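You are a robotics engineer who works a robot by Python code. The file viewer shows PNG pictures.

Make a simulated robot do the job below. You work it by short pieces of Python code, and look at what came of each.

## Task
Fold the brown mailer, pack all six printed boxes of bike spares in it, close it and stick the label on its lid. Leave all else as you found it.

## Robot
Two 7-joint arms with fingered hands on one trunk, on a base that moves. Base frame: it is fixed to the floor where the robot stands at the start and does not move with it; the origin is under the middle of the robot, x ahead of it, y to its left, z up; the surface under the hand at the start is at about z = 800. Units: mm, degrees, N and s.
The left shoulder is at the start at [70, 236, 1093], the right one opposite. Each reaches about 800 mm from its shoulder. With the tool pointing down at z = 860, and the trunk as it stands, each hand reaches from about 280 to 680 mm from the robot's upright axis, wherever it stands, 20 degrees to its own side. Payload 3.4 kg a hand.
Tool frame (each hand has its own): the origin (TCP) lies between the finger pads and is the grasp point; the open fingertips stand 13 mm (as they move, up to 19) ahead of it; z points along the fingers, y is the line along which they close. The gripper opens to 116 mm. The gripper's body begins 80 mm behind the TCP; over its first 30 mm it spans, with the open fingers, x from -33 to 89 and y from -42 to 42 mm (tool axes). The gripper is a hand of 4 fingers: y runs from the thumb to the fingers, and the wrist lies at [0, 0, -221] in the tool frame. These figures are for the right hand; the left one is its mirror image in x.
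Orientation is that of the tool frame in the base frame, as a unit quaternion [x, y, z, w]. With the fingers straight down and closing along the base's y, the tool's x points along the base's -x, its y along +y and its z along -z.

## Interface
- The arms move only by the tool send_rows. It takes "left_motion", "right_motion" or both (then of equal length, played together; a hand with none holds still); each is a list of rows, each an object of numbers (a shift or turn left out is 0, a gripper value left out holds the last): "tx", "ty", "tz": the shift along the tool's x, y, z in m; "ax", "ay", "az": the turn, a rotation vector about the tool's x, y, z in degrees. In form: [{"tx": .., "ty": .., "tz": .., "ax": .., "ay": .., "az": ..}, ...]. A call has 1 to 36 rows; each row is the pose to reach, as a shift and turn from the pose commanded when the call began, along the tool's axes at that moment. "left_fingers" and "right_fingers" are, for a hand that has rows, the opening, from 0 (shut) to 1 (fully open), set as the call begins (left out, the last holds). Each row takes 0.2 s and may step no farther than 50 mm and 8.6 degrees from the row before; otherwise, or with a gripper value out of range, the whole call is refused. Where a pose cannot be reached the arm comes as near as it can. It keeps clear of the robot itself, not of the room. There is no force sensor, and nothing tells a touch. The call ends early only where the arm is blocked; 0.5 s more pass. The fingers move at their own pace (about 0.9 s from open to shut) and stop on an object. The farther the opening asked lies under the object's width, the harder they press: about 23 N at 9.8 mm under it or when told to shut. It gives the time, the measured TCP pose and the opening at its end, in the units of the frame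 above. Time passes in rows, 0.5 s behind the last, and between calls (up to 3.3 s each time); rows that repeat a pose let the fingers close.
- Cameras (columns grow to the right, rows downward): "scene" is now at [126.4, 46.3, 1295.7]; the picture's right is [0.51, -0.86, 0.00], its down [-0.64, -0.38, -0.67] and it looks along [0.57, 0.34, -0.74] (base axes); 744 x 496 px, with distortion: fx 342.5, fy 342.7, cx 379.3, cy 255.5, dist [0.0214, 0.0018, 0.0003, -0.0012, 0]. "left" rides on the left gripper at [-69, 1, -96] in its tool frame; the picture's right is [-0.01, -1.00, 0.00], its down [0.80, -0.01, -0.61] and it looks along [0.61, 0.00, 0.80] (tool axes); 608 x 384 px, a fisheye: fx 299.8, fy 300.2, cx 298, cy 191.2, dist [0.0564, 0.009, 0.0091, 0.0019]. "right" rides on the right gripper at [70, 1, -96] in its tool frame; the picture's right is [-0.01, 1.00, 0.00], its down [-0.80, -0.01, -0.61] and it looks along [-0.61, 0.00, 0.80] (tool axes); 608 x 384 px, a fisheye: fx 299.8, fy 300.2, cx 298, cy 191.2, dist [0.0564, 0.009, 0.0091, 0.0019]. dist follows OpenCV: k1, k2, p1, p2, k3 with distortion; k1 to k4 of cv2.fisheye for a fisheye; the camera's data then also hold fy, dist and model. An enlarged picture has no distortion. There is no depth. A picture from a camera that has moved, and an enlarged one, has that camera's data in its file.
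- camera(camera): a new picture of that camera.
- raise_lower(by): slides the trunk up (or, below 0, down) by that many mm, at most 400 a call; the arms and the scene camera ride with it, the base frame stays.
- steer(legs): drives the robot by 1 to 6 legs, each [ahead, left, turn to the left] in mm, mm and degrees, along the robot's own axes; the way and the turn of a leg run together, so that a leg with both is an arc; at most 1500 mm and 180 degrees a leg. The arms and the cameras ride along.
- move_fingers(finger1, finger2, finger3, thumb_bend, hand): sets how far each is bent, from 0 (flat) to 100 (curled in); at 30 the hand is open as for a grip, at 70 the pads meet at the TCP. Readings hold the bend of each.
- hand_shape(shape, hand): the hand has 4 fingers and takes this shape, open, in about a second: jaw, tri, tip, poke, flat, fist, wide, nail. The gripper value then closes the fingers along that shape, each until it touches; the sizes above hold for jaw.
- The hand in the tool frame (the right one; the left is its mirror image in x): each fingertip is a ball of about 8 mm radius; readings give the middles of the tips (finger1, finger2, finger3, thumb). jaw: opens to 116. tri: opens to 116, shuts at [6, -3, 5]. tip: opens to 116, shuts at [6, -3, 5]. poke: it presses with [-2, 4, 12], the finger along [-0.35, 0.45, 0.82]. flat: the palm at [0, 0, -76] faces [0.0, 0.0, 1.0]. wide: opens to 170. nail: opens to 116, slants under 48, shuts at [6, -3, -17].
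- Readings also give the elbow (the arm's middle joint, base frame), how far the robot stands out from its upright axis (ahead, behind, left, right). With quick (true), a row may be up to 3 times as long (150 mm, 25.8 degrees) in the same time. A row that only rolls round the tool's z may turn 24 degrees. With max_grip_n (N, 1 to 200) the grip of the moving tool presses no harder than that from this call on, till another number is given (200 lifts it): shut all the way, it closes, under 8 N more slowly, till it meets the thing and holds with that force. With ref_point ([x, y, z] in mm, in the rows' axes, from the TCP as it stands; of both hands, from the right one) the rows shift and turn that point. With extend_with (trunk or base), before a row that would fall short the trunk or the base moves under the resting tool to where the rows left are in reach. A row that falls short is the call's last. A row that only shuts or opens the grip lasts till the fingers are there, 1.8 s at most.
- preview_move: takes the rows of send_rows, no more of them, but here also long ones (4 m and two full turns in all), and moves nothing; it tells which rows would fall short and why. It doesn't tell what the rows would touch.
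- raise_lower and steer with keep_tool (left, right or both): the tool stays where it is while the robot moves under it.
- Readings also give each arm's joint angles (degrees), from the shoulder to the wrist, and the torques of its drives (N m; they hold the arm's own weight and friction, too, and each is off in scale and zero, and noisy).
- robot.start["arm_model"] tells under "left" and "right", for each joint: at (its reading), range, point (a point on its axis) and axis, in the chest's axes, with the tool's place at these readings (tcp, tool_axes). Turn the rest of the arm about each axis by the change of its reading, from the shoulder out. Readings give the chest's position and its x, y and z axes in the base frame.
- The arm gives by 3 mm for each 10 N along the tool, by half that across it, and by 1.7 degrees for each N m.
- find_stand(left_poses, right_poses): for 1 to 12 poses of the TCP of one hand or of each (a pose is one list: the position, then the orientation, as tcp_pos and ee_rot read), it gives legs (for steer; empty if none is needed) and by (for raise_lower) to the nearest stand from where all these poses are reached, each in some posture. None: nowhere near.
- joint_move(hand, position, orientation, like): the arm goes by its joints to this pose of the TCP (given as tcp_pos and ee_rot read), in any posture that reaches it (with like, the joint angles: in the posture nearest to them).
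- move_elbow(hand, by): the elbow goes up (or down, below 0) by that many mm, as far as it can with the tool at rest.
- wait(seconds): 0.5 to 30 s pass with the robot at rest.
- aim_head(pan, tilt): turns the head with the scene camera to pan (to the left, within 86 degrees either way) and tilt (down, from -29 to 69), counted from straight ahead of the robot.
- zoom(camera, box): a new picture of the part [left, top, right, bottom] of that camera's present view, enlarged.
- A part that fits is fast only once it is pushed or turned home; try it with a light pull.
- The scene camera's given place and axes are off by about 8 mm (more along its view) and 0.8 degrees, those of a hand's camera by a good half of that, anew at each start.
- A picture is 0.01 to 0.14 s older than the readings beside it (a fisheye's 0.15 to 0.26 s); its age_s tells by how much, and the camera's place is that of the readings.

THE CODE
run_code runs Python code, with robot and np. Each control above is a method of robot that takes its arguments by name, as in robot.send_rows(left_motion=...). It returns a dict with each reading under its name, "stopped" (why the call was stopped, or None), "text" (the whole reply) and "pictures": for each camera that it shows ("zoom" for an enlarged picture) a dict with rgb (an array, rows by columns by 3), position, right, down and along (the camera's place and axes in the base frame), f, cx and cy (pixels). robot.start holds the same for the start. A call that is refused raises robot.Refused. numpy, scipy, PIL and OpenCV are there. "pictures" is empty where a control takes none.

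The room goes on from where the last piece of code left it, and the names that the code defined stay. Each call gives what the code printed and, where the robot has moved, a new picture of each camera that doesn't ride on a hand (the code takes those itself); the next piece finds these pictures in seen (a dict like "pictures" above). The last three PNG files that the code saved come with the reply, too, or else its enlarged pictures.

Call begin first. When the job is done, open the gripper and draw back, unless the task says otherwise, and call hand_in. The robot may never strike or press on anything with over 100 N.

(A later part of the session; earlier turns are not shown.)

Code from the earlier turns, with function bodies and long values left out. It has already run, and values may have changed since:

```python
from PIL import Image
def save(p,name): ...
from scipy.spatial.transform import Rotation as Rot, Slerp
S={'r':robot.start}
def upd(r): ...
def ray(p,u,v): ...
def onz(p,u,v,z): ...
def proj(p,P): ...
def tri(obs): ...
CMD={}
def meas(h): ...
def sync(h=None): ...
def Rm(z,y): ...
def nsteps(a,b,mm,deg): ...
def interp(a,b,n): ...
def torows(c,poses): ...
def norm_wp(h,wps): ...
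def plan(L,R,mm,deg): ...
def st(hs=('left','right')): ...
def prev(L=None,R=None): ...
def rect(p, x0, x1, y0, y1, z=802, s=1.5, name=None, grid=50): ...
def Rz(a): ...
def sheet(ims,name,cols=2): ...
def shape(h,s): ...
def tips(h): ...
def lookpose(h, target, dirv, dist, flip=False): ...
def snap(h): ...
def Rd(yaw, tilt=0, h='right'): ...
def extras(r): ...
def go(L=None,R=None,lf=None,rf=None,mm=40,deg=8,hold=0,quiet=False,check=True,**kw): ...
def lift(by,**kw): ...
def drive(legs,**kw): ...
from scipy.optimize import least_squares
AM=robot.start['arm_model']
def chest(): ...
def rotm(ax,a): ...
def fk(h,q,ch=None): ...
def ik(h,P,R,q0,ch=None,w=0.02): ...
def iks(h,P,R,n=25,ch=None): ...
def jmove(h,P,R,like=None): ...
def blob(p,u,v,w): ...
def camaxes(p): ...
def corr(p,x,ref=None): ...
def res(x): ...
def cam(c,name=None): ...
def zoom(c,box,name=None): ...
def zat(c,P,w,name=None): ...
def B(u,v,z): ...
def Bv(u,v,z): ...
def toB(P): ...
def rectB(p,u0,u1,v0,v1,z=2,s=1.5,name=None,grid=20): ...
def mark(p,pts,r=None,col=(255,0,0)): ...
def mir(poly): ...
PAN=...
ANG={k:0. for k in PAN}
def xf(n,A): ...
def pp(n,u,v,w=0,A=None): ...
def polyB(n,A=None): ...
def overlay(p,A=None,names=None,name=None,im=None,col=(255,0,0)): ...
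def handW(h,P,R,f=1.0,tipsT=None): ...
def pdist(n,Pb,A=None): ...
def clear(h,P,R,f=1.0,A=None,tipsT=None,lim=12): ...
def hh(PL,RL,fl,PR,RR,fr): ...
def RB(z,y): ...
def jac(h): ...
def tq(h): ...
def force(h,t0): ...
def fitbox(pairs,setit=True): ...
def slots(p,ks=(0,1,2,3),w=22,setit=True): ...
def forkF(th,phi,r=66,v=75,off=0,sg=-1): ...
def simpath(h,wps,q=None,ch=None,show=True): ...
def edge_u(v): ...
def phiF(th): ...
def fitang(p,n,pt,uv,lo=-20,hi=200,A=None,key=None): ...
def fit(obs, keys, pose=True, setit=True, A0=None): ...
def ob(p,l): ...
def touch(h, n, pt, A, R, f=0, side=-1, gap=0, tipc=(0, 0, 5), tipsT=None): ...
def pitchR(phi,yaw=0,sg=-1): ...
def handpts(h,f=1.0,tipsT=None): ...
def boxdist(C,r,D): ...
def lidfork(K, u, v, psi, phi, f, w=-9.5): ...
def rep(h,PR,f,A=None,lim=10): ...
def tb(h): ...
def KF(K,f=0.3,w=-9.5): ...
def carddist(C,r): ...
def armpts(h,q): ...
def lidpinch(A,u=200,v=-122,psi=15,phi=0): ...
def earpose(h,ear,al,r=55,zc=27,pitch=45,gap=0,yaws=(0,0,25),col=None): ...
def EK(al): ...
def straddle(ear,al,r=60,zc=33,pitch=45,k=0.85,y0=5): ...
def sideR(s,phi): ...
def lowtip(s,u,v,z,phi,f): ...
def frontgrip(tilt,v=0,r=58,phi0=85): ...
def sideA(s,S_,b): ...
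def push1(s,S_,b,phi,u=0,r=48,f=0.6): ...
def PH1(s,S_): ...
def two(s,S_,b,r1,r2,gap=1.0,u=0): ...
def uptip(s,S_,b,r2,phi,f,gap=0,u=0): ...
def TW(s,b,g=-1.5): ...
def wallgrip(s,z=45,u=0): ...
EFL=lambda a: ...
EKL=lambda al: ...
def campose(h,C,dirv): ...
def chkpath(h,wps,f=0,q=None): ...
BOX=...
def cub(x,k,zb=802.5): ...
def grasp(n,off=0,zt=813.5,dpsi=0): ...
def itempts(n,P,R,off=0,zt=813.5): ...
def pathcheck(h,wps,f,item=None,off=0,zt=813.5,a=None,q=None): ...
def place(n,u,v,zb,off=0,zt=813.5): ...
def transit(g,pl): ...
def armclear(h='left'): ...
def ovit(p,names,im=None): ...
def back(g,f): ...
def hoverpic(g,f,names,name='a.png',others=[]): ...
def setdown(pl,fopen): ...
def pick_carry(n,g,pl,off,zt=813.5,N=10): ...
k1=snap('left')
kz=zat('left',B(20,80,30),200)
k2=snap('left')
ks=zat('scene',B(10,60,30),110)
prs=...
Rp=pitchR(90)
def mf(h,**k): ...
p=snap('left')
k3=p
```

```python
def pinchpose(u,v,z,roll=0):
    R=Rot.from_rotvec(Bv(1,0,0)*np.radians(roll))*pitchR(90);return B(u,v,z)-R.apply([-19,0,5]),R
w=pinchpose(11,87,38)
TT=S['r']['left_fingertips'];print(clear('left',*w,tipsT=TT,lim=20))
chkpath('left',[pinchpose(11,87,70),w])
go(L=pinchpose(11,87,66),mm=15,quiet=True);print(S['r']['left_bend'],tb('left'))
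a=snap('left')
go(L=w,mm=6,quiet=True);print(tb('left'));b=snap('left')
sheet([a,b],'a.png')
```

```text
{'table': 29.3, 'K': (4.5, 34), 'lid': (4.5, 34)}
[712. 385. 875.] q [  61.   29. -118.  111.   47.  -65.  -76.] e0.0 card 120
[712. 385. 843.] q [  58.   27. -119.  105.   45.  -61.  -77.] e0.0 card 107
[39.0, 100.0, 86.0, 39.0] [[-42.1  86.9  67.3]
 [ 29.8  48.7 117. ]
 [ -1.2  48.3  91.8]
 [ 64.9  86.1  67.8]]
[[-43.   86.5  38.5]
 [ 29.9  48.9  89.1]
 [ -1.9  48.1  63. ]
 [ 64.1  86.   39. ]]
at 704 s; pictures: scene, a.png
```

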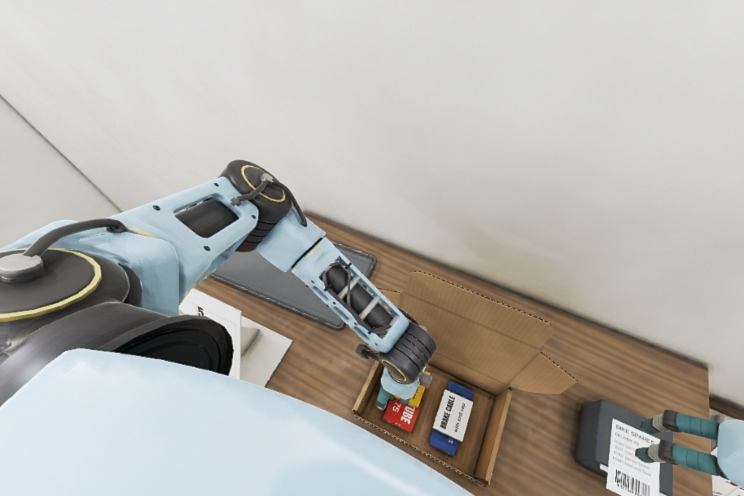

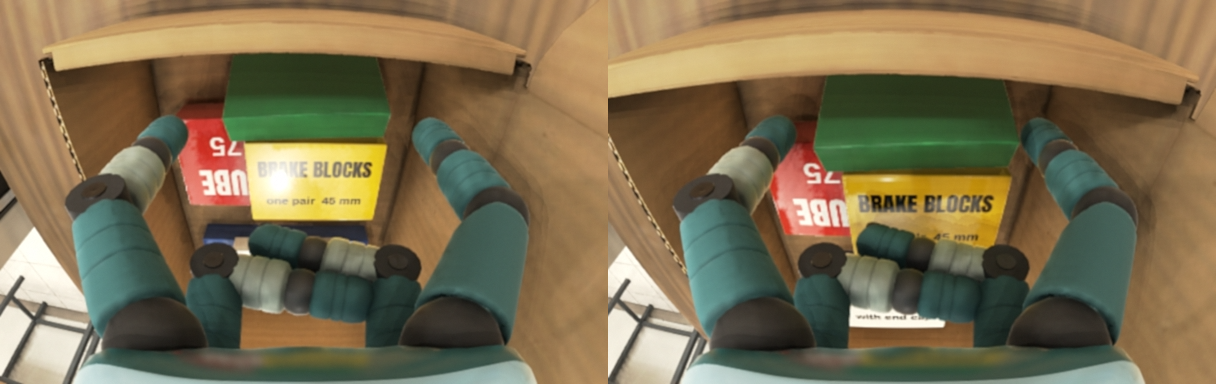

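```python
go(L=pinchpose(13,89.5,33),mm=4,quiet=True)
mf('left',finger1=62,thumb_bend=62);mf('left',finger1=62,thumb_bend=62)
a=snap('left')
go(L=[pinchpose(13,92,45),pinchpose(13,92,62),pinchpose(10,88,95)],mm=6,quiet=True);print(tb('left'))
b=snap('left');c=zat('scene',B(10,70,60),130)
sheet([a,b,c],'a.png')
```

```text
{'finger1': 62, 'thumb_bend': 62} [35.0, 100.0, 86.0, 58.0] [[-18.9, 58.3, 2.1], [18.9, -19.4, -45.0], [19.6, 12.4, -18.8], [-18.2, -24.7, 5.0]] {}
{'finger1': 62, 'thumb_bend': 62} [30.0, 100.0, 86.0, 64.0] [[-18.7, 65.5, 1.0], [18.9, -19.4, -45.0], [19.6, 12.4, -18.8], [-18.8, -17.2, 5.7]] {}
[[-58.7  87.9  99.2]
 [ 27.9  50.2 144.8]
 [ -4.   49.3 118.7]
 [ 25.4  88.8  95. ]]
at 711 s; pictures: scene, a.png
```

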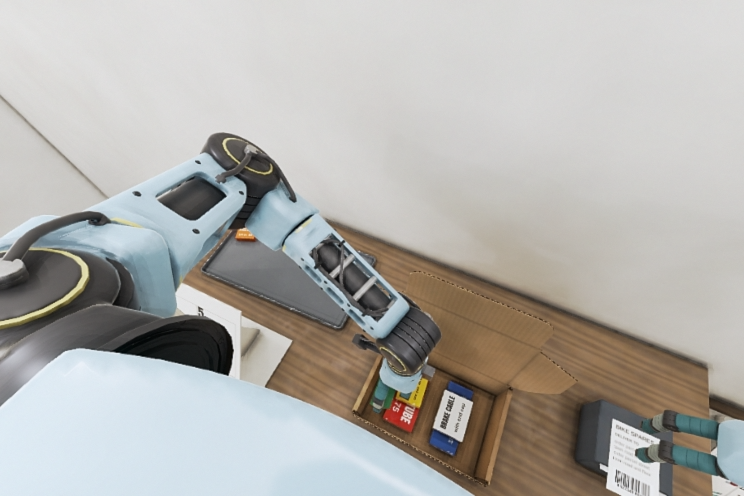

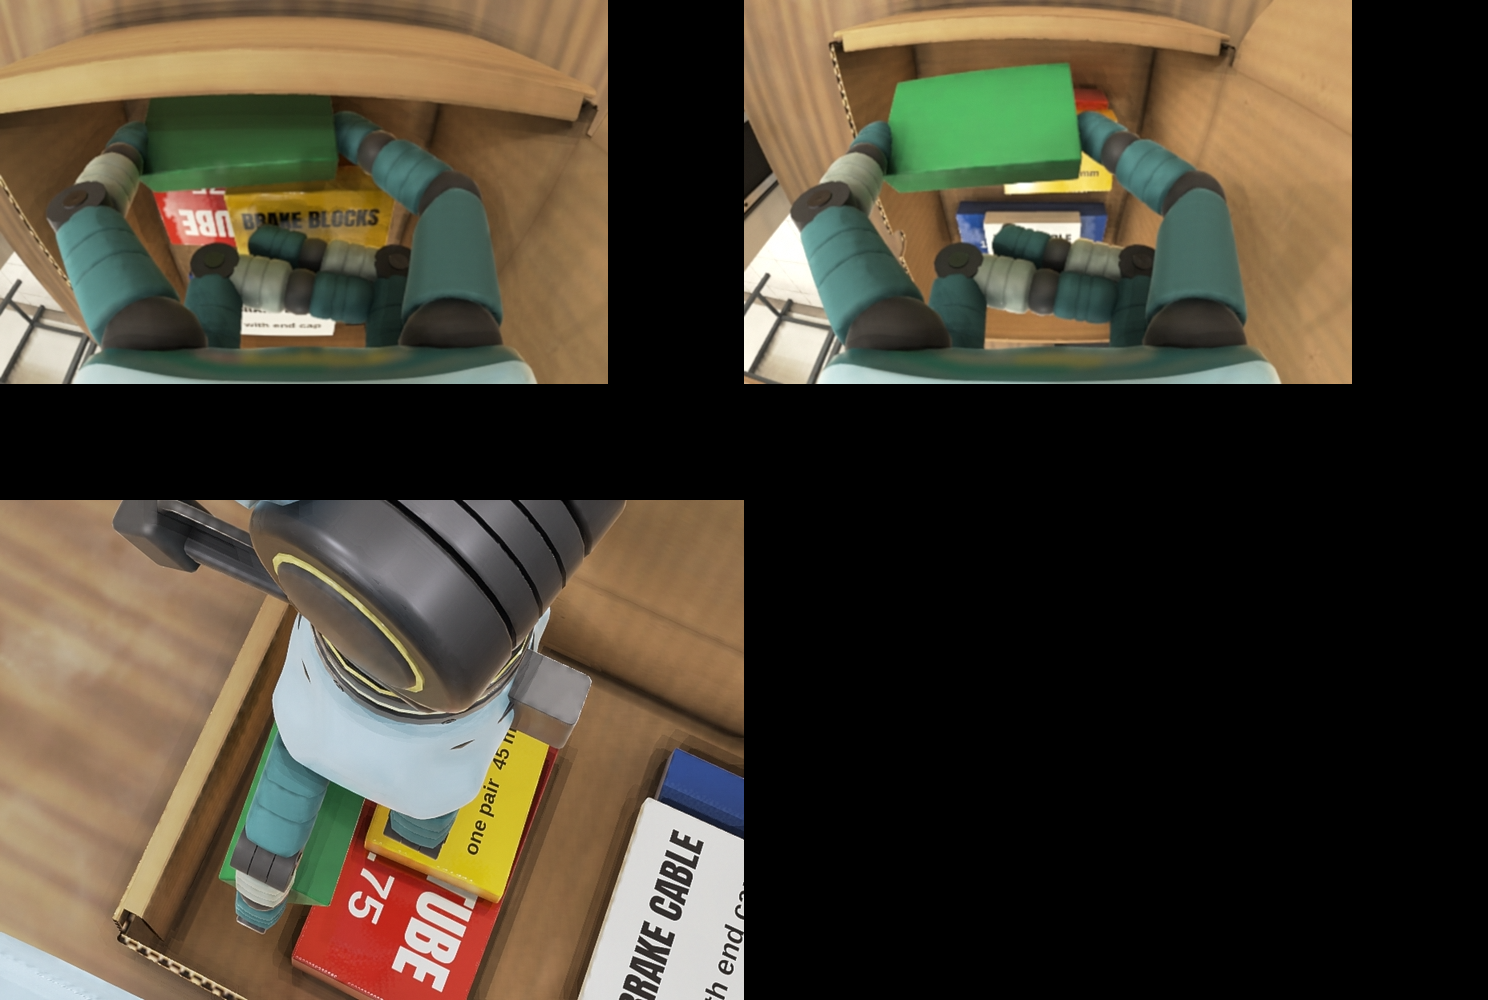

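```python
def gpts(x,ks_):
    Rg=Rot.from_euler('xyz',x[3:],degrees=True);return np.array([B(*(x[:3]+Rg.apply([k[0]*37,k[1]*10.3,k[2]*22.5]))) for k in ks_])
KS=[(-1,1,-1),(1,1,-1),(-1,1,1),(1,1,1),(-1,-1,1),(1,-1,1)];UV=np.array([(153,80),(325,63),(142,177),(336,158),(156,192),(337,178)])
s=least_squares(lambda x:np.r_[(proj(b,gpts(x,KS))-UV).ravel(),(proj(c,gpts(x,[(-1,1,-1),(-1,-1,1)]))-[(219,378),(331,405)]).ravel()*0.1],[-16,95,85,40,0,0]);gx=s.x
print(gx,s.fun)
print(np.array([toB(q) for q in gpts(gx,[(i,j,k) for i in(-1,1) for j in(-1,1) for k in(-1,1)])]),tb('left'))
```

```text
[-15.1  88.7  90.   34.1   4.4   3.6] [ 0.2  0.  -1.3 -0.8 -3.2 -1.4  3.2  0.3  5.1  1.  -4.2  1.1 -1.  -1.4  0.1 -0.8]
[[-54.1  90.3  68.5]
 [-49.6  65.4 105.7]
 [-54.2 107.4  80. ]
 [-49.8  82.4 117.2]
 [ 19.6  95.   62.8]
 [ 24.   70.  100. ]
 [ 19.4 112.1  74.3]
 [ 23.9  87.1 111.5]] [[-58.6  88.   99.3]
 [ 28.   50.3 144.9]
 [ -3.9  49.5 118.8]
 [ 25.5  88.9  95.1]]
at 711 s; pictures: none, as the robot has not moved
```

```python
TT=S['r']['left_fingertips']
W=[pinchpose(25,60,100,0),pinchpose(26,-40,92,20),pinchpose(26,-40,69,20)]
W2=[pinchpose(26,v,z,20) for v,z in((-41,65),(-45,61),(-49,56),(-52,51),(-53,48.5))]
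for w in W+W2[-1:]: print(clear('left',*w,tipsT=TT,lim=15))
go(L=W,mm=10,deg=3,quiet=True);print(S['r']['left_fingertips'])
a=snap('left');t0l=tq('left')
for w in W2: go(L=w,mm=3,quiet=True);print(tb('left')[[0,3]].ravel(),force('left',t0l))
b=snap('left');c=zat('scene',B(0,-40,50),130)
sheet([a,b,c],'a.png')
```

```text
{'table': 92.3, 'lid': (11.0, 33)}
{'table': 84.6, 'lid': (8.5, 33)}
{'table': 61.6, 'K': (14.1, 22), 'lid': (5.2, 33)}
{'table': 41.1, 'K': (4.0, 33), 'lid': (2.2, 33), 'eFR': (14.5, 11), 'eKR': (9.1, 32), 'SR': (11.9, 32), 'TR': (5.0, 32), 'IR': (5.0, 32)}
[[-19.1, 67.0, 0.7], [18.9, -19.4, -45.0], [19.6, 12.4, -18.8], [-19.9, -17.1, 4.7]]
[-41.9 -43.4  69.5  42.1 -40.9  66. ] [-0.5 -0.5 -2.1]
[-41.2 -47.1  66.6  42.9 -44.6  63.1] [-0.6 -0.7 -1.9]
[-40.8 -50.9  63.   43.3 -48.3  59.5] [-0.7 -0.7 -3.1]
[-42.4 -55.6  57.9  41.7 -53.   54.2] [-0.6 -0.1 -6.9]
[-42.4 -55.6  57.7  41.7 -53.   54. ] [-1.2  0.  -6.2]
at 720 s; pictures: scene, a.png
```

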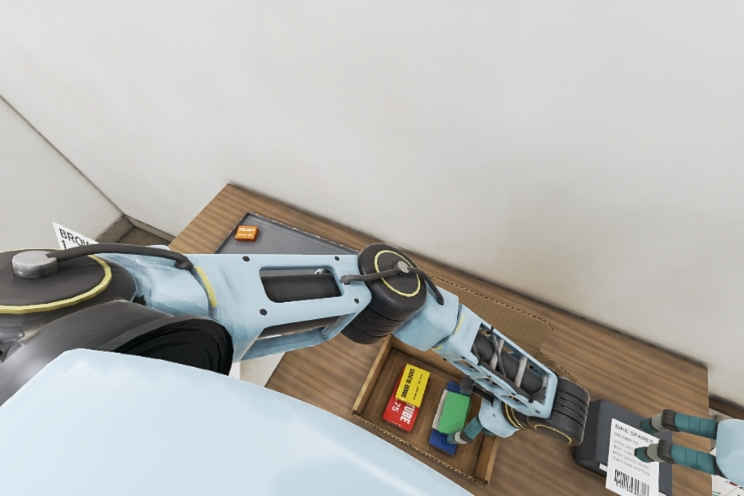

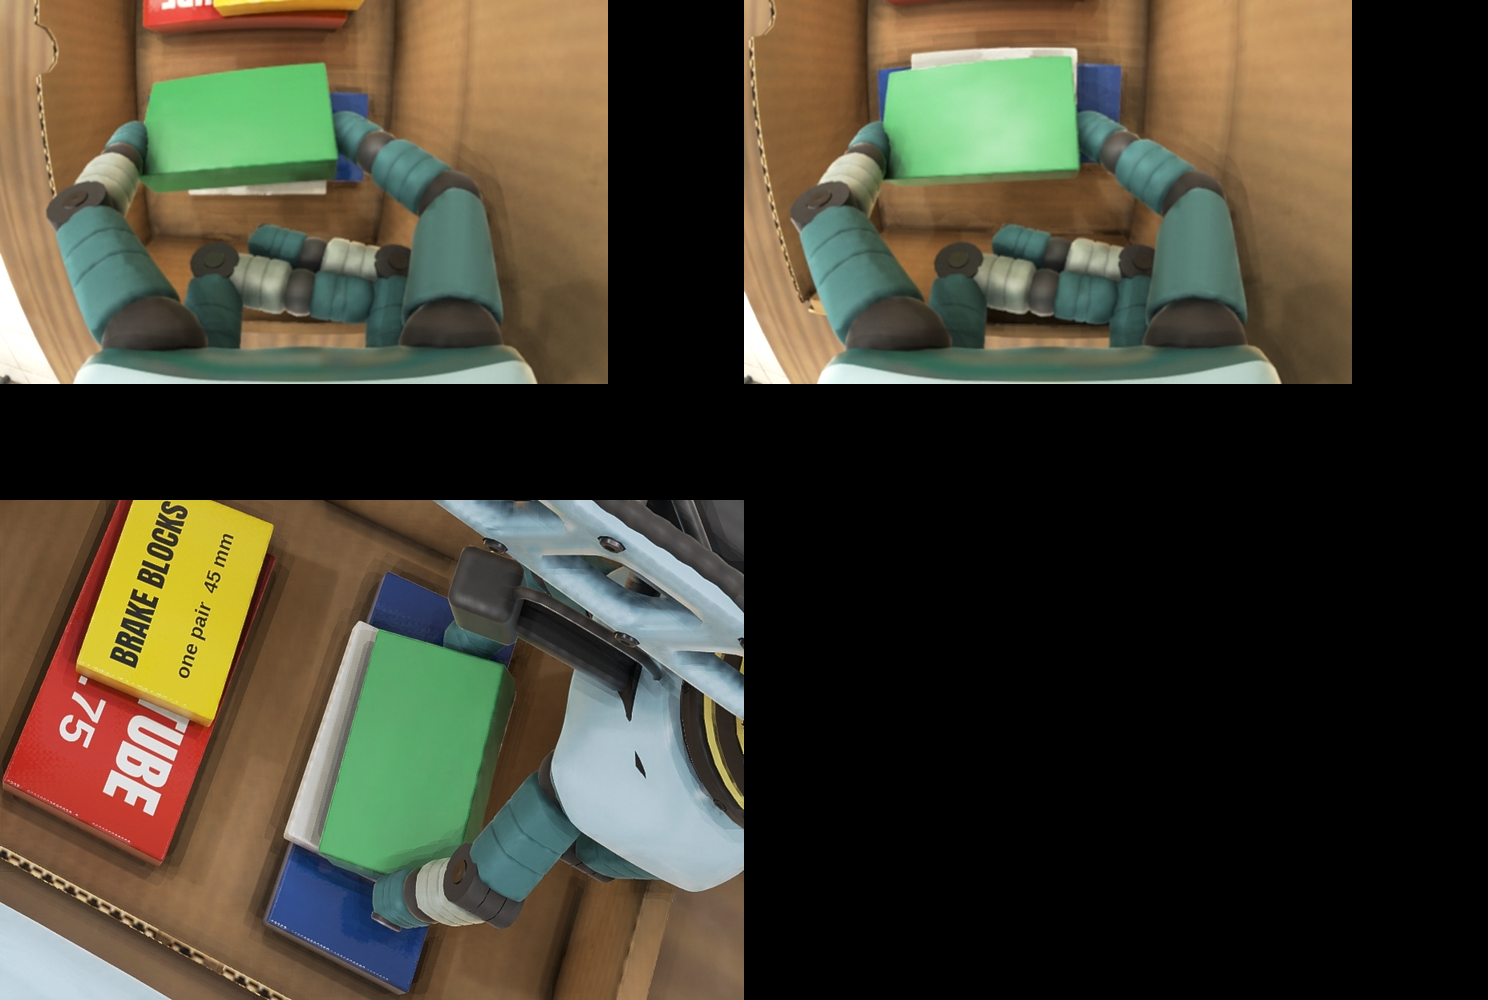

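```python
go(L=pinchpose(26,-52,53,20),mm=3,quiet=True)
mf('left',finger1=27,thumb_bend=52)
a=snap('left')
go(L=[pinchpose(24,-50,80,15),pinchpose(10,-20,150,0)],mm=10,deg=4,quiet=True)
mf('left',finger3=30);mf('left',finger3=30);mf('left',finger2=30)
shape('left','jaw');print(S['r']['left_fingertips'])
go(L=(B(-25,40,145),Rd(180+BOX['a'],-10)),lf=0.8,mm=20,quiet=True)
k1=snap('left');sheet([a,overlay(k1)],'a.png')
g=grasp('orange',0,812.5)
for dz in(0,-50,-80):
    cp,cR=chest();q,e=ik('left',*g,np.array([40,70,-85,50,95,-45,20.]),ch=(cp+[0,0,dz],cR));print(dz,q,e)
```

```text
{'finger1': 27, 'thumb_bend': 52} [27.0, 100.0, 86.0, 52.0] [[-18.9, 69.1, 1.9], [18.9, -19.4, -45.0], [18.7, 12.0, -19.8], [-19.2, -34.0, 5.0]] {}
{'finger3': 30} [27.0, 100.0, 58.0, 52.0] [[-18.9, 69.1, 1.9], [19.5, -21.7, -42.0], [19.0, -26.4, 0.6], [-19.2, -34.0, 5.0]] {}
{'finger3': 30} [27.0, 100.0, 42.0, 52.0] [[-18.9, 69.1, 1.9], [19.5, -21.7, -42.0], [18.8, -48.6, 6.1], [-19.2, -34.0, 5.0]] {}
{'finger2': 30} [27.0, 74.0, 30.0, 52.0] [[-18.9, 69.1, 1.9], [18.7, 6.2, -9.7], [18.9, -65.5, 4.7], [-19.2, -34.0, 5.0]] {}
[[-18.8, 65.8, 4.0], [19.3, 65.5, 5.4], [18.9, -65.5, 4.7], [-19.1, -65.9, 4.9]]
0 [ 42.   45.2 -80.9  11.4 111.7 -48.7 -16.5] 26.10980128164498
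-50 [ 46.8  47.8 -77.1  11.5 105.8 -57.7 -16.9] 6.593010008156073
-80 [ 48.1  56.9 -78.1  26.3 102.9 -60.   -9.4] 0.04531786644994266
at 734 s; pictures: scene, a.png
```

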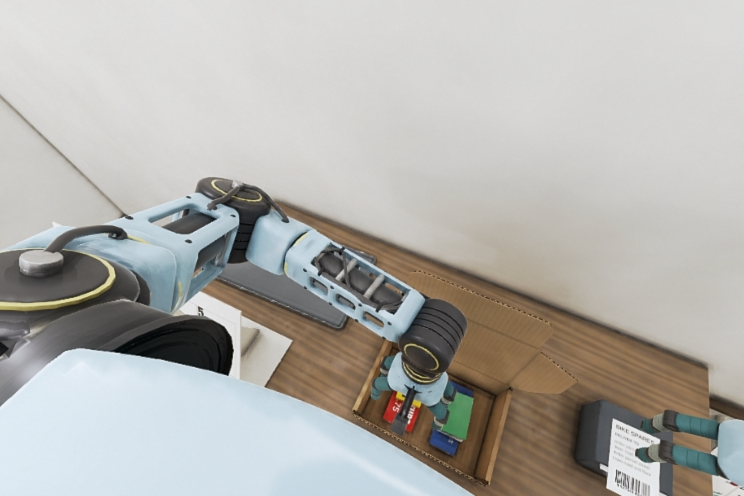

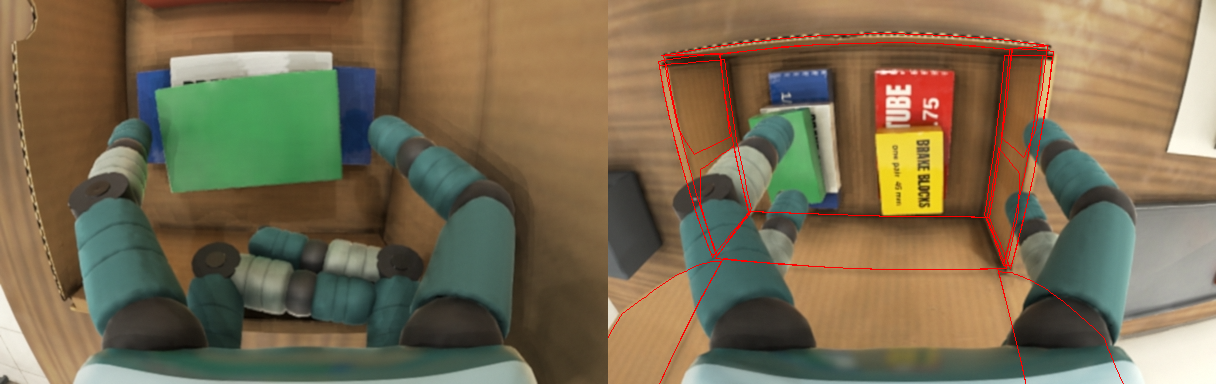

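```python
pl_=place('orange',-46,47,25.5,0,812.5)
T=transit(g,pl_);mid=(np.array([945,810,930.]),Rd(180+80))
W=T[::-1][1:-1]+[mid];q=pathcheck('left',W,0.5)
go(L=W,lf=0.5,mm=25,quiet=True)
lift(-95,keep_tool='both')
pathcheck('left',[(g[0]+[0,0,60],g[1]),g],0.5)
go(L=[(g[0]+[0,0,60],g[1]),(g[0]+[0,0,35],g[1])],mm=15);print(armclear())
hoverpic(g,0.5,['orange'])
```

```text
[700. 440. 945.] q [ 47.  49. -98. 132.  41. -81.  19.] e0.0 card 164 arm 92 {} elb [ 753.  732. 1236.]
[725. 555. 945.] q [ 43.  77. -95. 137.  42. -66.  32.] e0.0 card 62 arm 91 {} elb [ 690.  822. 1309.]
[790. 600. 945.] q [ 47.  82. -91. 128.  55. -60.  25.] e0.0 card 59 arm 90 {} elb [ 681.  832. 1331.]
[900. 700. 940.] q [ 51.  82. -87. 101.  77. -56.  -7.] e0.0 card 73 arm 106 {} elb [ 686.  830. 1336.]
[945. 810. 930.] q [ 50.  79. -86.  75.  92. -55.  -0.] e0.0 card 146 arm 140 {} elb [ 696.  823. 1326.]
None {} [440.6, 378.1, 1280.9]
[987. 882. 878.] q [ 51.  73. -75.  51.  96. -66.   3.] e0.0 card 185 arm 74 {} elb [ 718.  808. 1220.]
[987. 882. 818.] q [ 47.  62. -75.  34.  99. -61.  -5.] e0.0 card 202 arm 45 {} elb [ 740.  776. 1182.]
left [988.  880.8 850.4] err [ 0.7 -0.9 -2.1] 0.3 deg open 58.2 J [51.5, 69.3, -79.4, 46.2, 98.9, -62.7, 0.7] elb [730.5, 799.7, 1210.2]
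66
at 746 s; pictures: scene, a.png
```

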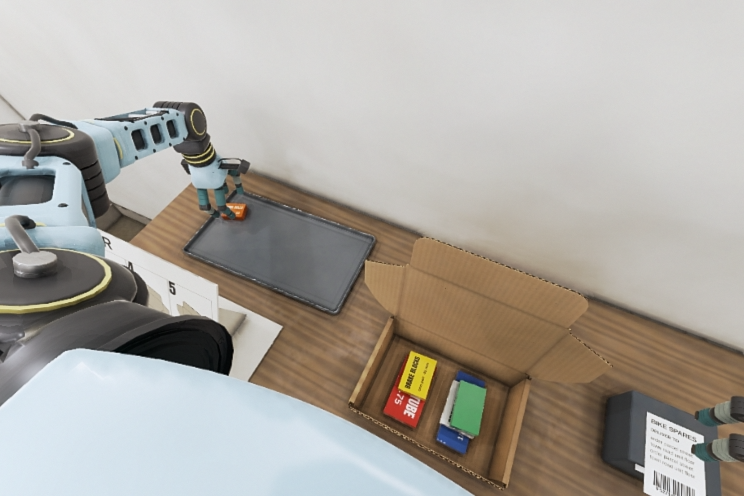

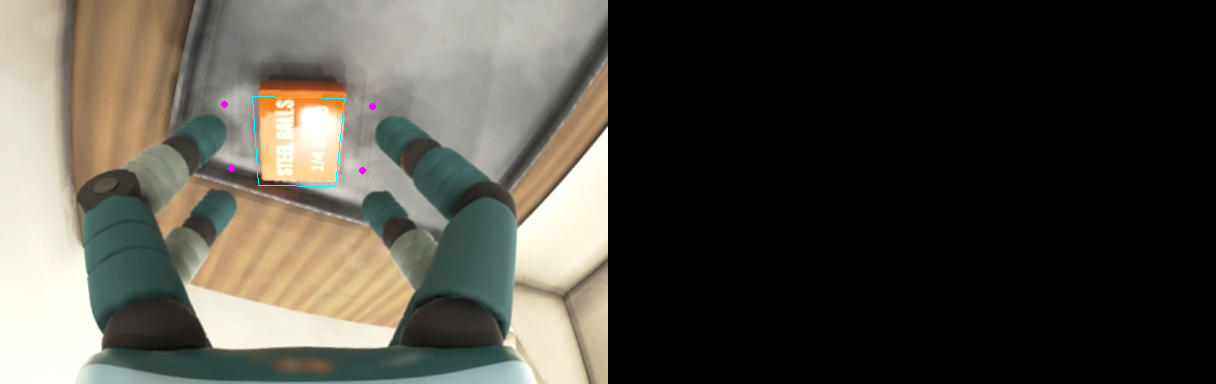

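```python
g=grasp('orange',-2,813.5);pl_=place('orange',-45,47,25.5,0,813.5)
go(L=g,lf=0.46,mm=8,hold=1);print(armclear())
go(L=(None,None),lf=0,hold=4,quiet=True);o=S['r']['left_opening'];print('grip',o,S['r']['left_fingertips'])
go(L=(g[0]+[0,0,25],g[1]),mm=6,hold=3,quiet=True);print(S['r']['left_opening'],S['r']['left_fingertips']);a=snap('left')
assert abs(S['r']['left_opening']-o)<3 and o>25
go(L=[(g[0]+[0,0,60],g[1]),mid],mm=15,quiet=True)
lift(95,keep_tool='both');print(S['r']['left_opening']);b=snap('left')
sheet([a,b],'a.png')
```

```text
left [986.6 879.1 816.8] err [-1.2 -0.7 -1.7] 0.1 deg open 53.0 J [48.3, 62.9, -78.3, 37.0, 100.8, -60.0, -3.6] elb [739.7, 778.7, 1189.0]
48
grip 36.0 [[-19.3, 26.4, 4.3], [19.0, 25.5, 4.5], [19.2, -23.8, 4.3], [-18.4, -24.1, 4.1]]
35.9 [[-19.3, 26.4, 4.3], [19.0, 25.5, 4.5], [19.2, -23.8, 4.3], [-18.4, -24.1, 4.1]]
None {} [441.4, 377.9, 1373.3]
35.9
at 756 s; pictures: scene, a.png
```

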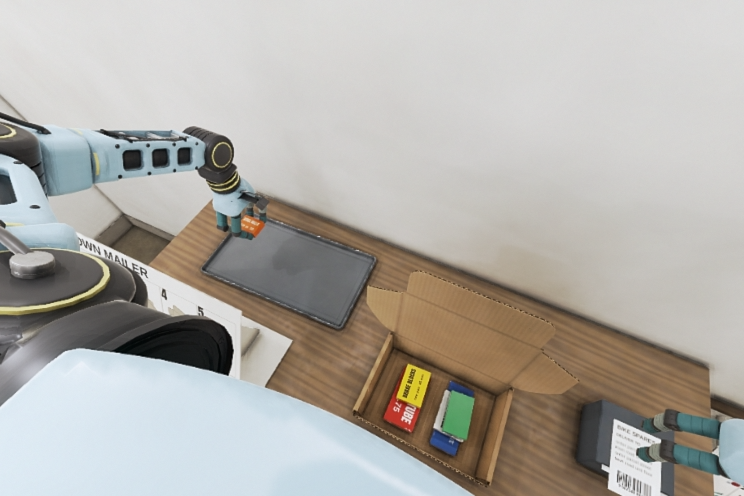

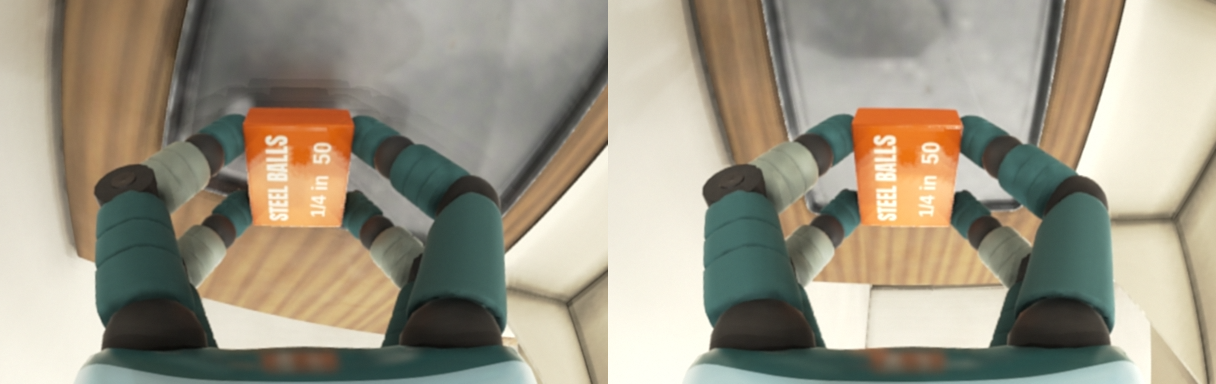

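```python
pl_=place('orange',15,47,45,0,812)
T=transit(g,pl_)
go(L=T[1:],mm=18,deg=5,quiet=True);print(S['r']['left_opening'],armclear());assert S['r']['left_opening']>30
setdown(pl_,0.48)
go(L=(B(-25,20,150),Rd(180+BOX['a'],-10)),lf=1,mm=20,quiet=True)
k1=snap('left');sheet([overlay(k1),zat('scene',[930,730,815],230)],'a.png')
```

```text
35.9 100
1.5 -0.2 [-0.2 -0.4 -1. ] | 0 -0.5 [-0.6 -0.1  0.3] | -1.5 -0.7 [-0.8  0.3 -2.7] | -3 -2.5 [ 0.3 -0.3 -6.7] | arm 75
at 774 s; pictures: scene, a.png
```

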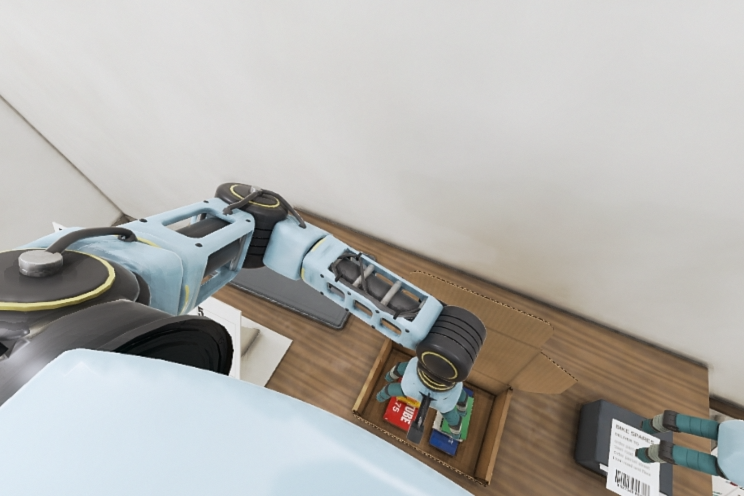

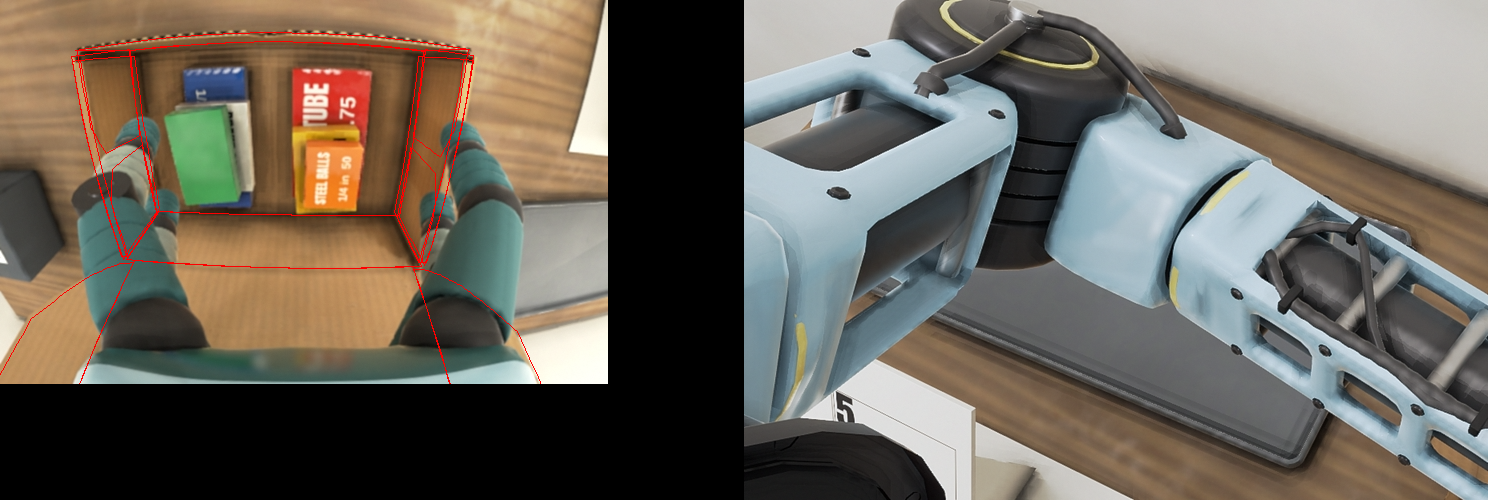

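```python
go(L=(B(-60,60,190),Rd(180+BOX['a'])),mm=25,quiet=True);print(armclear())
upd(robot.aim_head(pan=0,tilt=55))
def driveto(X,Y,A,**kw):
    x,y,a=S['r']['robot x, y, heading'];d=Rz(-a).apply([X-x,Y-y,0]);legs=[[float(d[0]),float(d[1]),0]]
    if abs(A-a)>1: legs.append([0,0,float(A-a)])
    drive(legs,**kw)
q=np.array(S['r']['left_joint angles']);C,r_=armpts('left',q)
print([round(carddist(C+np.array([-215,-10,0])*t,r_)) for t in(0,.25,.5,.75,1)])
driveto(225,370,-10);st()
p=zat('scene',B(30,0,120),340);overlay(p,name='a.png')
```

```text
102
[102, 86, 86, 104, 135]
None {} [226.0, 367.0, -10.5]
left [423.5 394.7 988.9] err [0. 0. 0.] 0.0 deg open 115.2 J [50.9, 33.0, -101.5, 136.7, 43.8, -93.1, 21.4] elb [537.8, 673.8, 1217.9]
right [ 480.8   23.7 1069.9] err [0. 0. 0.] 0.0 deg open 86.3 J [65.3, 86.5, -84.2, 137.5, 74.8, -78.5, -37.3] elb [239.1, -150.8, 1360.4]
at 779 s; pictures: scene, a.png
```

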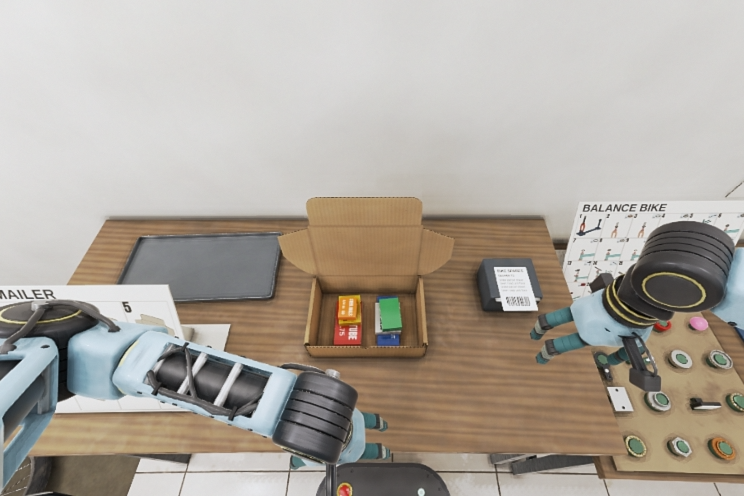

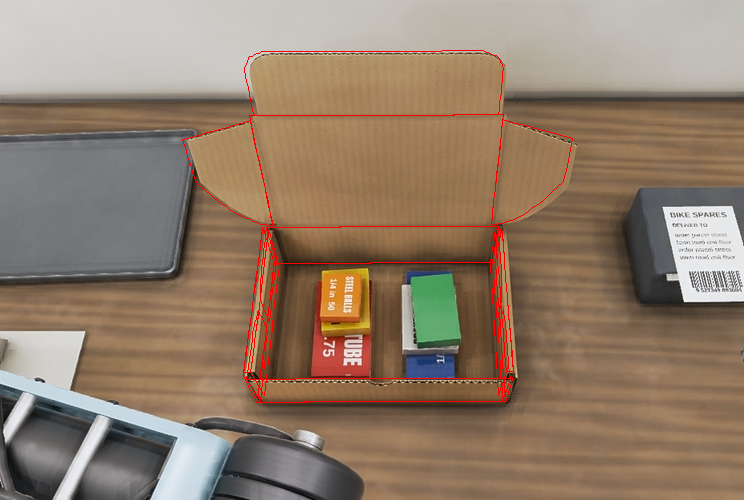

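```python
fit(ob(p,[('SL',(-83.5,209),(248,378)),('SR',(-83.5,-209),(516,377)),('F',(-161.5,0),(381,381)),('lid',(323.5,118.5),(252,116)),('lid',(323.5,-118.5),(505,115)),('flL',(293,187.5),(185,139)),('flR',(293,-187.5),(576,143)),('base',(82.5,121.5),(279,262)),('base',(82.5,-121.5),(493,262)),('tuck',(397,0),(378,53)),('base',(-83,130),(260,403)),('base',(-83,-130),(507,403))]),['lid','flR'],A0={'F':87})
ANG['F']=86
def panelpinch(n,pt,A,zdir,ydir):
    Rk,tk=xf(n,{**ANG,**A});R=RB(Rk@np.array(zdir,float),Rk@np.array(ydir,float))
    return B(*(Rk@np.array([pt[0],pt[1],0])+tk))-R.apply([0,0,5]),R
def TK(t,lid=None,sg=1,back=0):
    A={'tuck':t,'lid':ANG['lid'] if lid is None else lid}
    P,R=panelpinch('tuck',(323.5+38,-90),A,[0,1,0],[0,0,sg]);return P+R.apply([0,0,-back]),R
for sg in(1,-1):
    print(sg,[ (t,clear('right',*TK(t,sg=sg),0,{'tuck':t},lim=15)) for t in(0,60,110)])
    for dz in(0,-100):
        cp,cR=chest();q=np.array(S['r']['right_joint angles']);o=[]
        for w in [(np.array([600,20,1100.]),TK(0,sg=sg)[1]),TK(0,sg=sg,back=50),TK(0,sg=sg),TK(55,sg=sg),TK(110,sg=sg)]:
            q,e=ik('right',*w,q,ch=(cp+[0,0,dz],cR));o.append((np.round(q),round(e,1)))
        print(dz,*o,sep='\n   ')
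```

```text
box [688.6 317.6] -9.79 {'lid': -7.5, 'flR': 4.7} res [2.6 0.8 1.3 0.2 1.4 1.3 0.2 4.7 2.8 2.4 0.4 1.1]
1 [(0, {'table': 185.2, 'lid': (11.1, 17), 'tuck': (-1.5, 39), 'flR': (-6.5, 67)}), (60, {'table': 199.8, 'lid': (11.1, 17), 'tuck': (-1.5, 6), 'flR': (12.7, 60)}), (110, {'table': 181.1, 'lid': (-2.6, 2), 'tuck': (-1.5, 28), 'flR': (-13.5, 60)})]
0
   (array([  65.,   61., -109.,   62.,    8.,   90.,  -33.]), np.float64(0.1))
   (array([  61.,   15., -101.,   11.,   10.,   91.,  -22.]), np.float64(13.8))
   (array([ 61.,  10., -99.,  11.,   8.,  87., -22.]), np.float64(9.8))
   (array([ 58.,   6., -98.,   4.,   7.,  94., -79.]), np.float64(4.5))
   (array([  55.,   10.,  -94.,   11.,    4.,   89., -138.]), np.float64(2.0))
-100
   (array([ 133.,   98., -145.,  105.,  162.,  -68., -170.]), np.float64(78.8))
   (array([  45.,    8.,    4.,   46.,   93.,  -99., -170.]), np.float64(2.9))
   (array([  44.,    4.,    2.,   47.,   91.,  -95., -170.]), np.float64(0.0))
   (array([  27.,   30.,  -24.,  102.,   90.,  -58., -170.]), np.float64(114.2))
   (array([  65.,   35.,  -95.,   59.,    4.,   67., -130.]), np.float64(0.0))
-1 [(0, {'table': 221.8, 'lid': (11.1, 28), 'tuck': (-1.5, 6)}), (60, {'table': 212.1, 'lid': (11.1, 28), 'tuck': (-1.5, 39), 'flR': (12.7, 44)}), (110, {'table': 181.1, 'lid': (-2.6, 35), 'tuck': (-1.5, 17), 'flR': (-13.5, 44)})]
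0
   (array([ 32.,  59., -55.,  62., 162., -92., -18.]), np.float64(0.0))
   (array([ 58.,  14., -66.,  11., 157., -91., -19.]), np.float64(13.7))
   (array([ 58.,   9., -67.,  11., 156., -87., -19.]), np.float64(9.7))
   (array([ 50.,  18., -60.,  30., 151., -82., -72.]), np.float64(0.0))
   (array([  50.,    9.,  -53.,   12.,  143.,  -90., -134.]), np.float64(2.2))
-100
   (array([ 25.,  68., -37.,  80., 162., -87.,  -4.]), np.float64(0.0))
   (array([ 55.,  28., -51.,  43., 146., -83.,  -1.]), np.float64(0.0))
   (array([ 54.,  24., -52.,  47., 144., -76.,   0.]), np.float64(0.0))
   (array([ 43.,  28., -43.,  62., 137., -73., -50.]), np.float64(0.0))
   (array([  38.,   24.,  -36.,   59.,  130.,  -76., -108.]), np.float64(0.0))
at 779 s; pictures: none, as the robot has not moved
```

```python
import inspect
st()
p=cam('scene','s.png')
print(ANG, BOX)
print(PAN)
```

```text
left [423.5 394.7 988.9] err [0. 0. 0.] 0.0 deg open 115.2 J [50.9, 33.0, -101.5, 136.7, 43.8, -93.1, 21.4] elb [537.8, 673.8, 1217.9]
right [ 480.8   23.7 1069.9] err [0. 0. 0.] 0.0 deg open 86.3 J [65.3, 86.5, -84.2, 137.5, 74.8, -78.5, -37.3] elb [239.1, -150.8, 1360.4]
{'base': 0.0, 'F': 86, 'K': 88.98923454371752, 'lid': -7.464514649922999, 'tuck': 0.0, 'eFL': 90, 'eKL': 90, 'flL': 0.0, 'SL': 90, 'TL': 90.0, 'IL': 90.0, 'eFR': 90, 'eKR': 90, 'flR': 4.66504344025197, 'SR': 90, 'TR': 90.0, 'IR': 90.0} {'o': array([688.6, 317.6, 800. ]), 'a': -9.791545778653468}
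{'base': (None, None, None, [(-82.5, -130), (-82.5, 130), (82.5, 130), (82.5, -130)]), 'F': ('base', (-82.5, 0), (-1, 0), [(-82.5, -126.5), (-82.5, 126.5), (-161.5, 126.5), (-161.5, -126.5)]), 'K': ('base', (82.5, 0), (1, 0), [(82.5, -126.5), (82.5, 126.5), (161.3, 126.5), (161.3, -126.5)]), 'lid': ('K', (161.3, 0), (1, 0), [(161.3, -118.5), (161.3, 118.5), (323.5, 118.5), (323.5, -118.5)]), 'tuck': ('lid', (323.5, 0), (1, 0), [(323.5, -114), (323.5, 114), (378, 114), (391, 108), (397, 95), (397, -95), (391, -108), (378, -114)]), 'eFL': ('F', (0, 126.5), (0, 1), [(-86, 126.5), (-86, 204), (-143, 204), (-156, 180), (-159.5, 126.5)]), 'eKL': ('K', (0, 126.5), (0, 1), [(86, 126.5), (86, 204), (143, 204), (156, 180), (159.5, 126.5)]), 'flL': ('lid', (0, 118.5), (0, 1), [(164, 118.5), (166, 130), (172, 141), (185, 156), (205, 171), (233, 187.5), (293, 187.5), (317, 118.5)]), 'SL': ('base', (0, 130), (0, 1), [(-83.5, 130), (-83.5, 209), (83.5, 209), (83.5, 130)]), 'TL': ('SL', (0, 209), (0, 1), [(-80, 209), (-80, 216), (80, 216), (80, 209)]), 'IL': ('TL', (0, 216), (0, 1), [(-80, 216), (-77, 292), (77, 292), (80, 216)]), 'eFR': ('F', (0, -126.5), (0, -1), [(-86, -126.5), (-86, -204), (-143, -204), (-156, -180), (-159.5, -126.5)]), 'eKR': ('K', (0, -126.5), (0, -1), [(86, -126.5), (86, -204), (143, -204), (156, -180), (159.5, -126.5)]), 'flR': ('lid', (0, -118.5), (0, -1), [(164, -118.5), (166, -130), (172, -141), (185, -156), (205, -171), (233, -187.5), (293, -187.5), (317, -118.5)]), 'SR': ('base', (0, -130), (0, -1), [(-83.5, -130), (-83.5, -209), (83.5, -209), (83.5, -130)]), 'TR': ('SR', (0, -209), (0, -1), [(-80, -209), (-80, -216), (80, -216), (80, -209)]), 'IR': ('TR', (0, -216), (0, -1), [(-80, -216), (-77, -292), (77, -292), (80, -216)])}
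at 779 s; pictures: s.png
```

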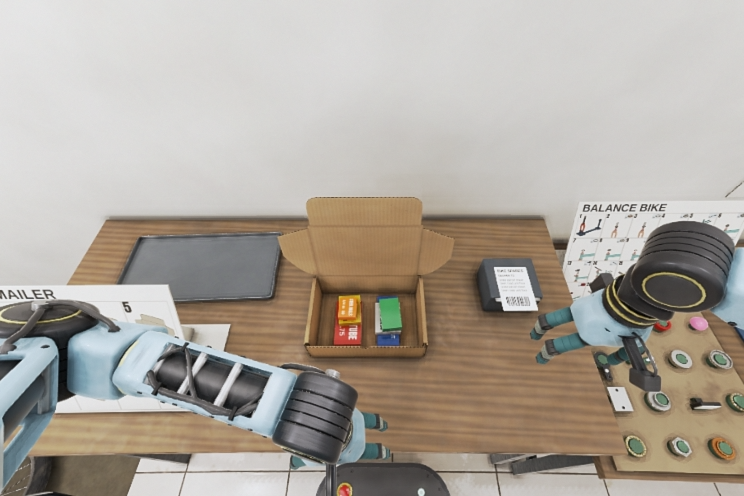

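```python
def TK2(t,lid,gam,b,v,sg,back=0,lag=0):
    g=np.radians(gam)
    P,R=panelpinch('tuck',(323.5+b,v),{'tuck':t,'lid':lid},[-np.cos(g),np.sin(g),0],[0,0,sg])
    return P+R.apply([0,0,-back]),R
cp,cR=chest();print(cp)
q0=np.array(S['r']['right_joint angles'],float)
rg=np.array(AM['right']['range'])
for dz in (0,-100):
  ch=(cp+[0,0,dz],cR)
  for gam,b,v in ((0,45,-60),(30,45,-65),(45,45,-75),(60,45,-80)):
    for sg in (1,-1):
        sol=iks('right',*TK2(0,-7.5,gam,b,v,sg),n=8,ch=ch)
        best=None
        for m,q,_ in sol[:4]:
            qs=[q];em=0
            for t in range(10,111,10):
                q,e=ik('right',*TK2(t,-7.5,gam,b,v,sg),q,ch);em=max(em,e);qs.append(q)
            qs=np.array(qs);mm_=min((qs-rg[:,0]).min(),(rg[:,1]-qs).min())
            if em<2 and (best is None or mm_>best[0]): best=(mm_,qs[0],qs[-1])
        cl=clear('right',*TK2(110,-7.5,gam,b,v,sg),0.3,{'tuck':110},lim=15)
        print(dz,gam,sg,None if best is None else (round(best[0]),np.round(best[1]),np.round(best[2])),cl)
```

```text
[ 224.6  365.  1374.4]
0 0 1 None {'table': 138.7}
0 0 -1 None {'table': 138.7}
0 30 1 (6, array([  64.,    5.,  -43.,   42.,   70.,  -91., -154.]), array([  -4.,    4.,  -22.,   81.,  -18.,   27., -166.])) {'table': 144.8}
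0 30 -1 (17, array([ 74.,  11., -73.,  42., 100., -80.,  27.]), array([ -8.,  -6., -10.,  81., -47.,  32.,  32.])) {'table': 144.8}
0 45 1 (11, array([ 66.,  17., -63.,  45., -74.,  77.,  20.]), array([  19.,   32.,  -59.,   78., -153.,  -33.,    0.])) {'table': 151.9, 'lid': (11.4, 6)}
0 45 -1 (38, array([ 66.,  17., -64.,  45., 106., -77.,  20.]), array([ 19.,  32., -58.,  78.,  27.,  33.,   1.])) {'table': 151.9, 'lid': (11.4, 39)}
0 60 1 (39, array([ 68.,  21., -81.,  41., -41.,  70.,   4.]), array([  12.,   19.,  -27.,   69.,  -43.,   48., -128.])) {'table': 161.2, 'lid': (8.6, 6)}
0 60 -1 (35, array([ 59.,  18., -54.,  41., 113., -77.,   9.]), array([   9.,   12.,  -16.,   69.,  122.,  -54., -123.])) {'table': 161.2, 'lid': (8.6, 39)}
-100 0 1 None {'table': 138.7}
-100 0 -1 None {'table': 138.7}
-100 30 1 (12, array([  69.,    3.,  -33.,   47.,   65., -103., -147.]), array([  -6.,   12.,  -26.,  104.,  -20.,    7., -158.])) {'table': 144.8}
-100 30 -1 (22, array([ 82.,  13., -71.,  47., 102., -88.,  35.]), array([ 28.,  40., -72., 104., -85., -38., 119.])) {'table': 144.8}
-100 45 1 (2, array([ 86.,  24., -90.,  54., -48.,  73.,  25.]), array([  13.,   37.,  -45.,  101., -162.,  -15.,    9.])) {'table': 151.9, 'lid': (11.4, 6)}
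-100 45 -1 (28, array([ 74.,  21., -63.,  54., 108., -83.,  31.]), array([ 12.,  36., -43., 101.,  12.,  14.,  14.])) {'table': 151.9, 'lid': (11.4, 39)}
-100 60 1 (40, array([ 77.,  29., -81.,  56., -41.,  70.,  17.]), array([  12.,   29.,  -28.,   92.,  -48.,   36., -109.])) {'table': 161.2, 'lid': (8.6, 6)}
-100 60 -1 (36, array([ 65.,  24., -53.,  56., 114., -79.,  24.]), array([   8.,   21.,  -19.,   92.,  118.,  -42., -102.])) {'table': 161.2, 'lid': (8.6, 39)}
at 779 s; pictures: none, as the robot has not moved
```

```python
z=zat('scene',B(60,0,150),260)
overlay(z,names=['F','K','lid','tuck','flL','flR','SL','SR'],name='a.png')
Image.fromarray(z['rgb']).save('b.png');print(z['rgb'].shape)
T=lambda t,back=0,lid=-7.5: TK2(t,lid,45,45,-75,-1,back)
print(T(0,70)[0],T(0)[1].as_matrix())
a=CMD['right']
chkpath('right',[T(0,70),T(0)]+[T(t) for t in range(10,111,10)],0.5)
for PR in interp(a,T(0,70),8): print(rep('right',PR,0.5,lim=30))
```

```text
(500, 744, 3)
[ 787.5  170.7 1137.7] [[ 0.2  1.   0. ]
 [ 0.7 -0.2  0.7]
 [ 0.7 -0.1 -0.7]]
[ 787.  171. 1138.] q [ 74.  24. -72.  47. 117. -81.  19.] e0.0 card 468
[ 789.  221. 1089.] q [ 70.  18. -73.  45. 115. -74.  18.] e0.0 card 413
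[ 780.  222. 1089.] q [ 66.  28. -73.  64. 110. -63.  21.] e0.0 card 409
[ 772.  224. 1088.] q [ 64.  35. -74.  77. 104. -53.  21.] e0.0 card 406
[ 764.  225. 1086.] q [ 61.  40. -75.  87.  97. -42.  22.] e0.0 card 404
[ 757.  226. 1082.] q [ 58.  44. -76.  95.  87. -32.  23.] e0.0 card 402
[ 750.  227. 1077.] q [ 53.  47. -76. 100.  73. -24.  27.] e0.0 card 402
[ 744.  228. 1071.] q [ 43.  47. -70. 103.  56. -17.  30.] e0.0 card 401
[ 740.  229. 1064.] q [ 32.  45. -62. 103.  43. -11.  27.] e0.0 card 402
[ 736.  230. 1056.] q [ 23.  42. -56. 100.  35.  -3.  21.] e0.0 card 404
[ 734.  230. 1048.] q [ 18.  39. -54.  95.  30.   7.  14.] e0.0 card 405
[ 734.  230. 1039.] q [ 16.  35. -54.  88.  25.  19.   9.] e0.0 card 403
[ 735.  230. 1031.] q [ 17.  31. -55.  78.  21.  32.   4.] e0.0 card 402
({'table': 261.6}, 'disp 207')
({'table': 266.9}, 'disp 202')
({'table': 273.1}, 'disp 200')
({'table': 280.2}, 'disp 202')
({'table': 288.3}, 'disp 211')
({'table': 297.3}, 'disp 228')
({'table': 302.6, 'tuck': (25.4, 6)}, 'disp 249')
({'table': 307.4}, 'disp 264')
at 779 s; pictures: a.png, b.png
```

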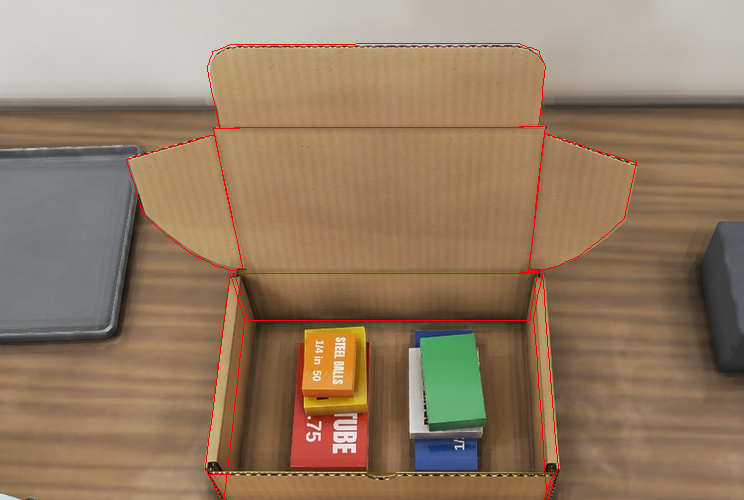

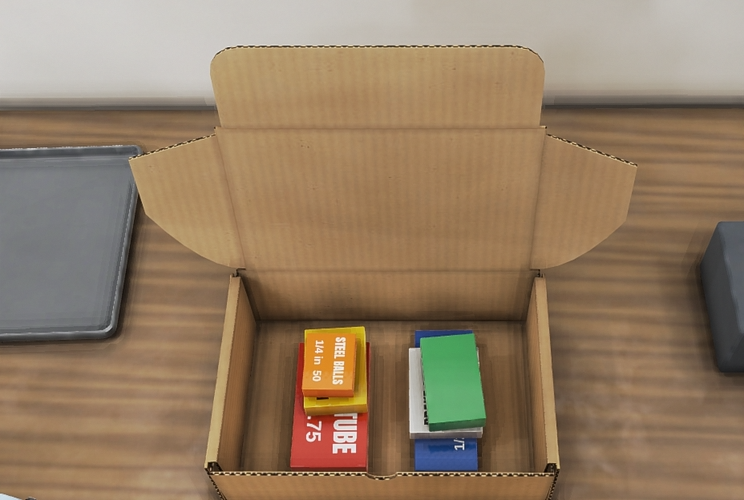

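```python
P1,R1=T(0,90)
go(R=[((650,60,1130),Rot.from_rotvec((R1*CMD['right'][1].inv()).as_rotvec()*0.5)*CMD['right'][1]),(P1,R1)],rf=0.6,hold=1)
pr=snap('right')
overlay(pr,names=['lid','tuck','flL','flR','SL','SR','F'],name='a.png')
Image.fromarray(pr['rgb']).resize((1216,768),Image.LANCZOS).save('b.png')
```

```text
right [ 787.3  159.2 1150.5] err [ 0.2  2.8 -1.1] 0.1 deg open 69.0 J [74.1, 26.6, -69.4, 48.8, 115.9, -82.7, 19.5] elb [475.0, -20.0, 1315.4]
at 784 s; pictures: scene, a.png, b.png
```

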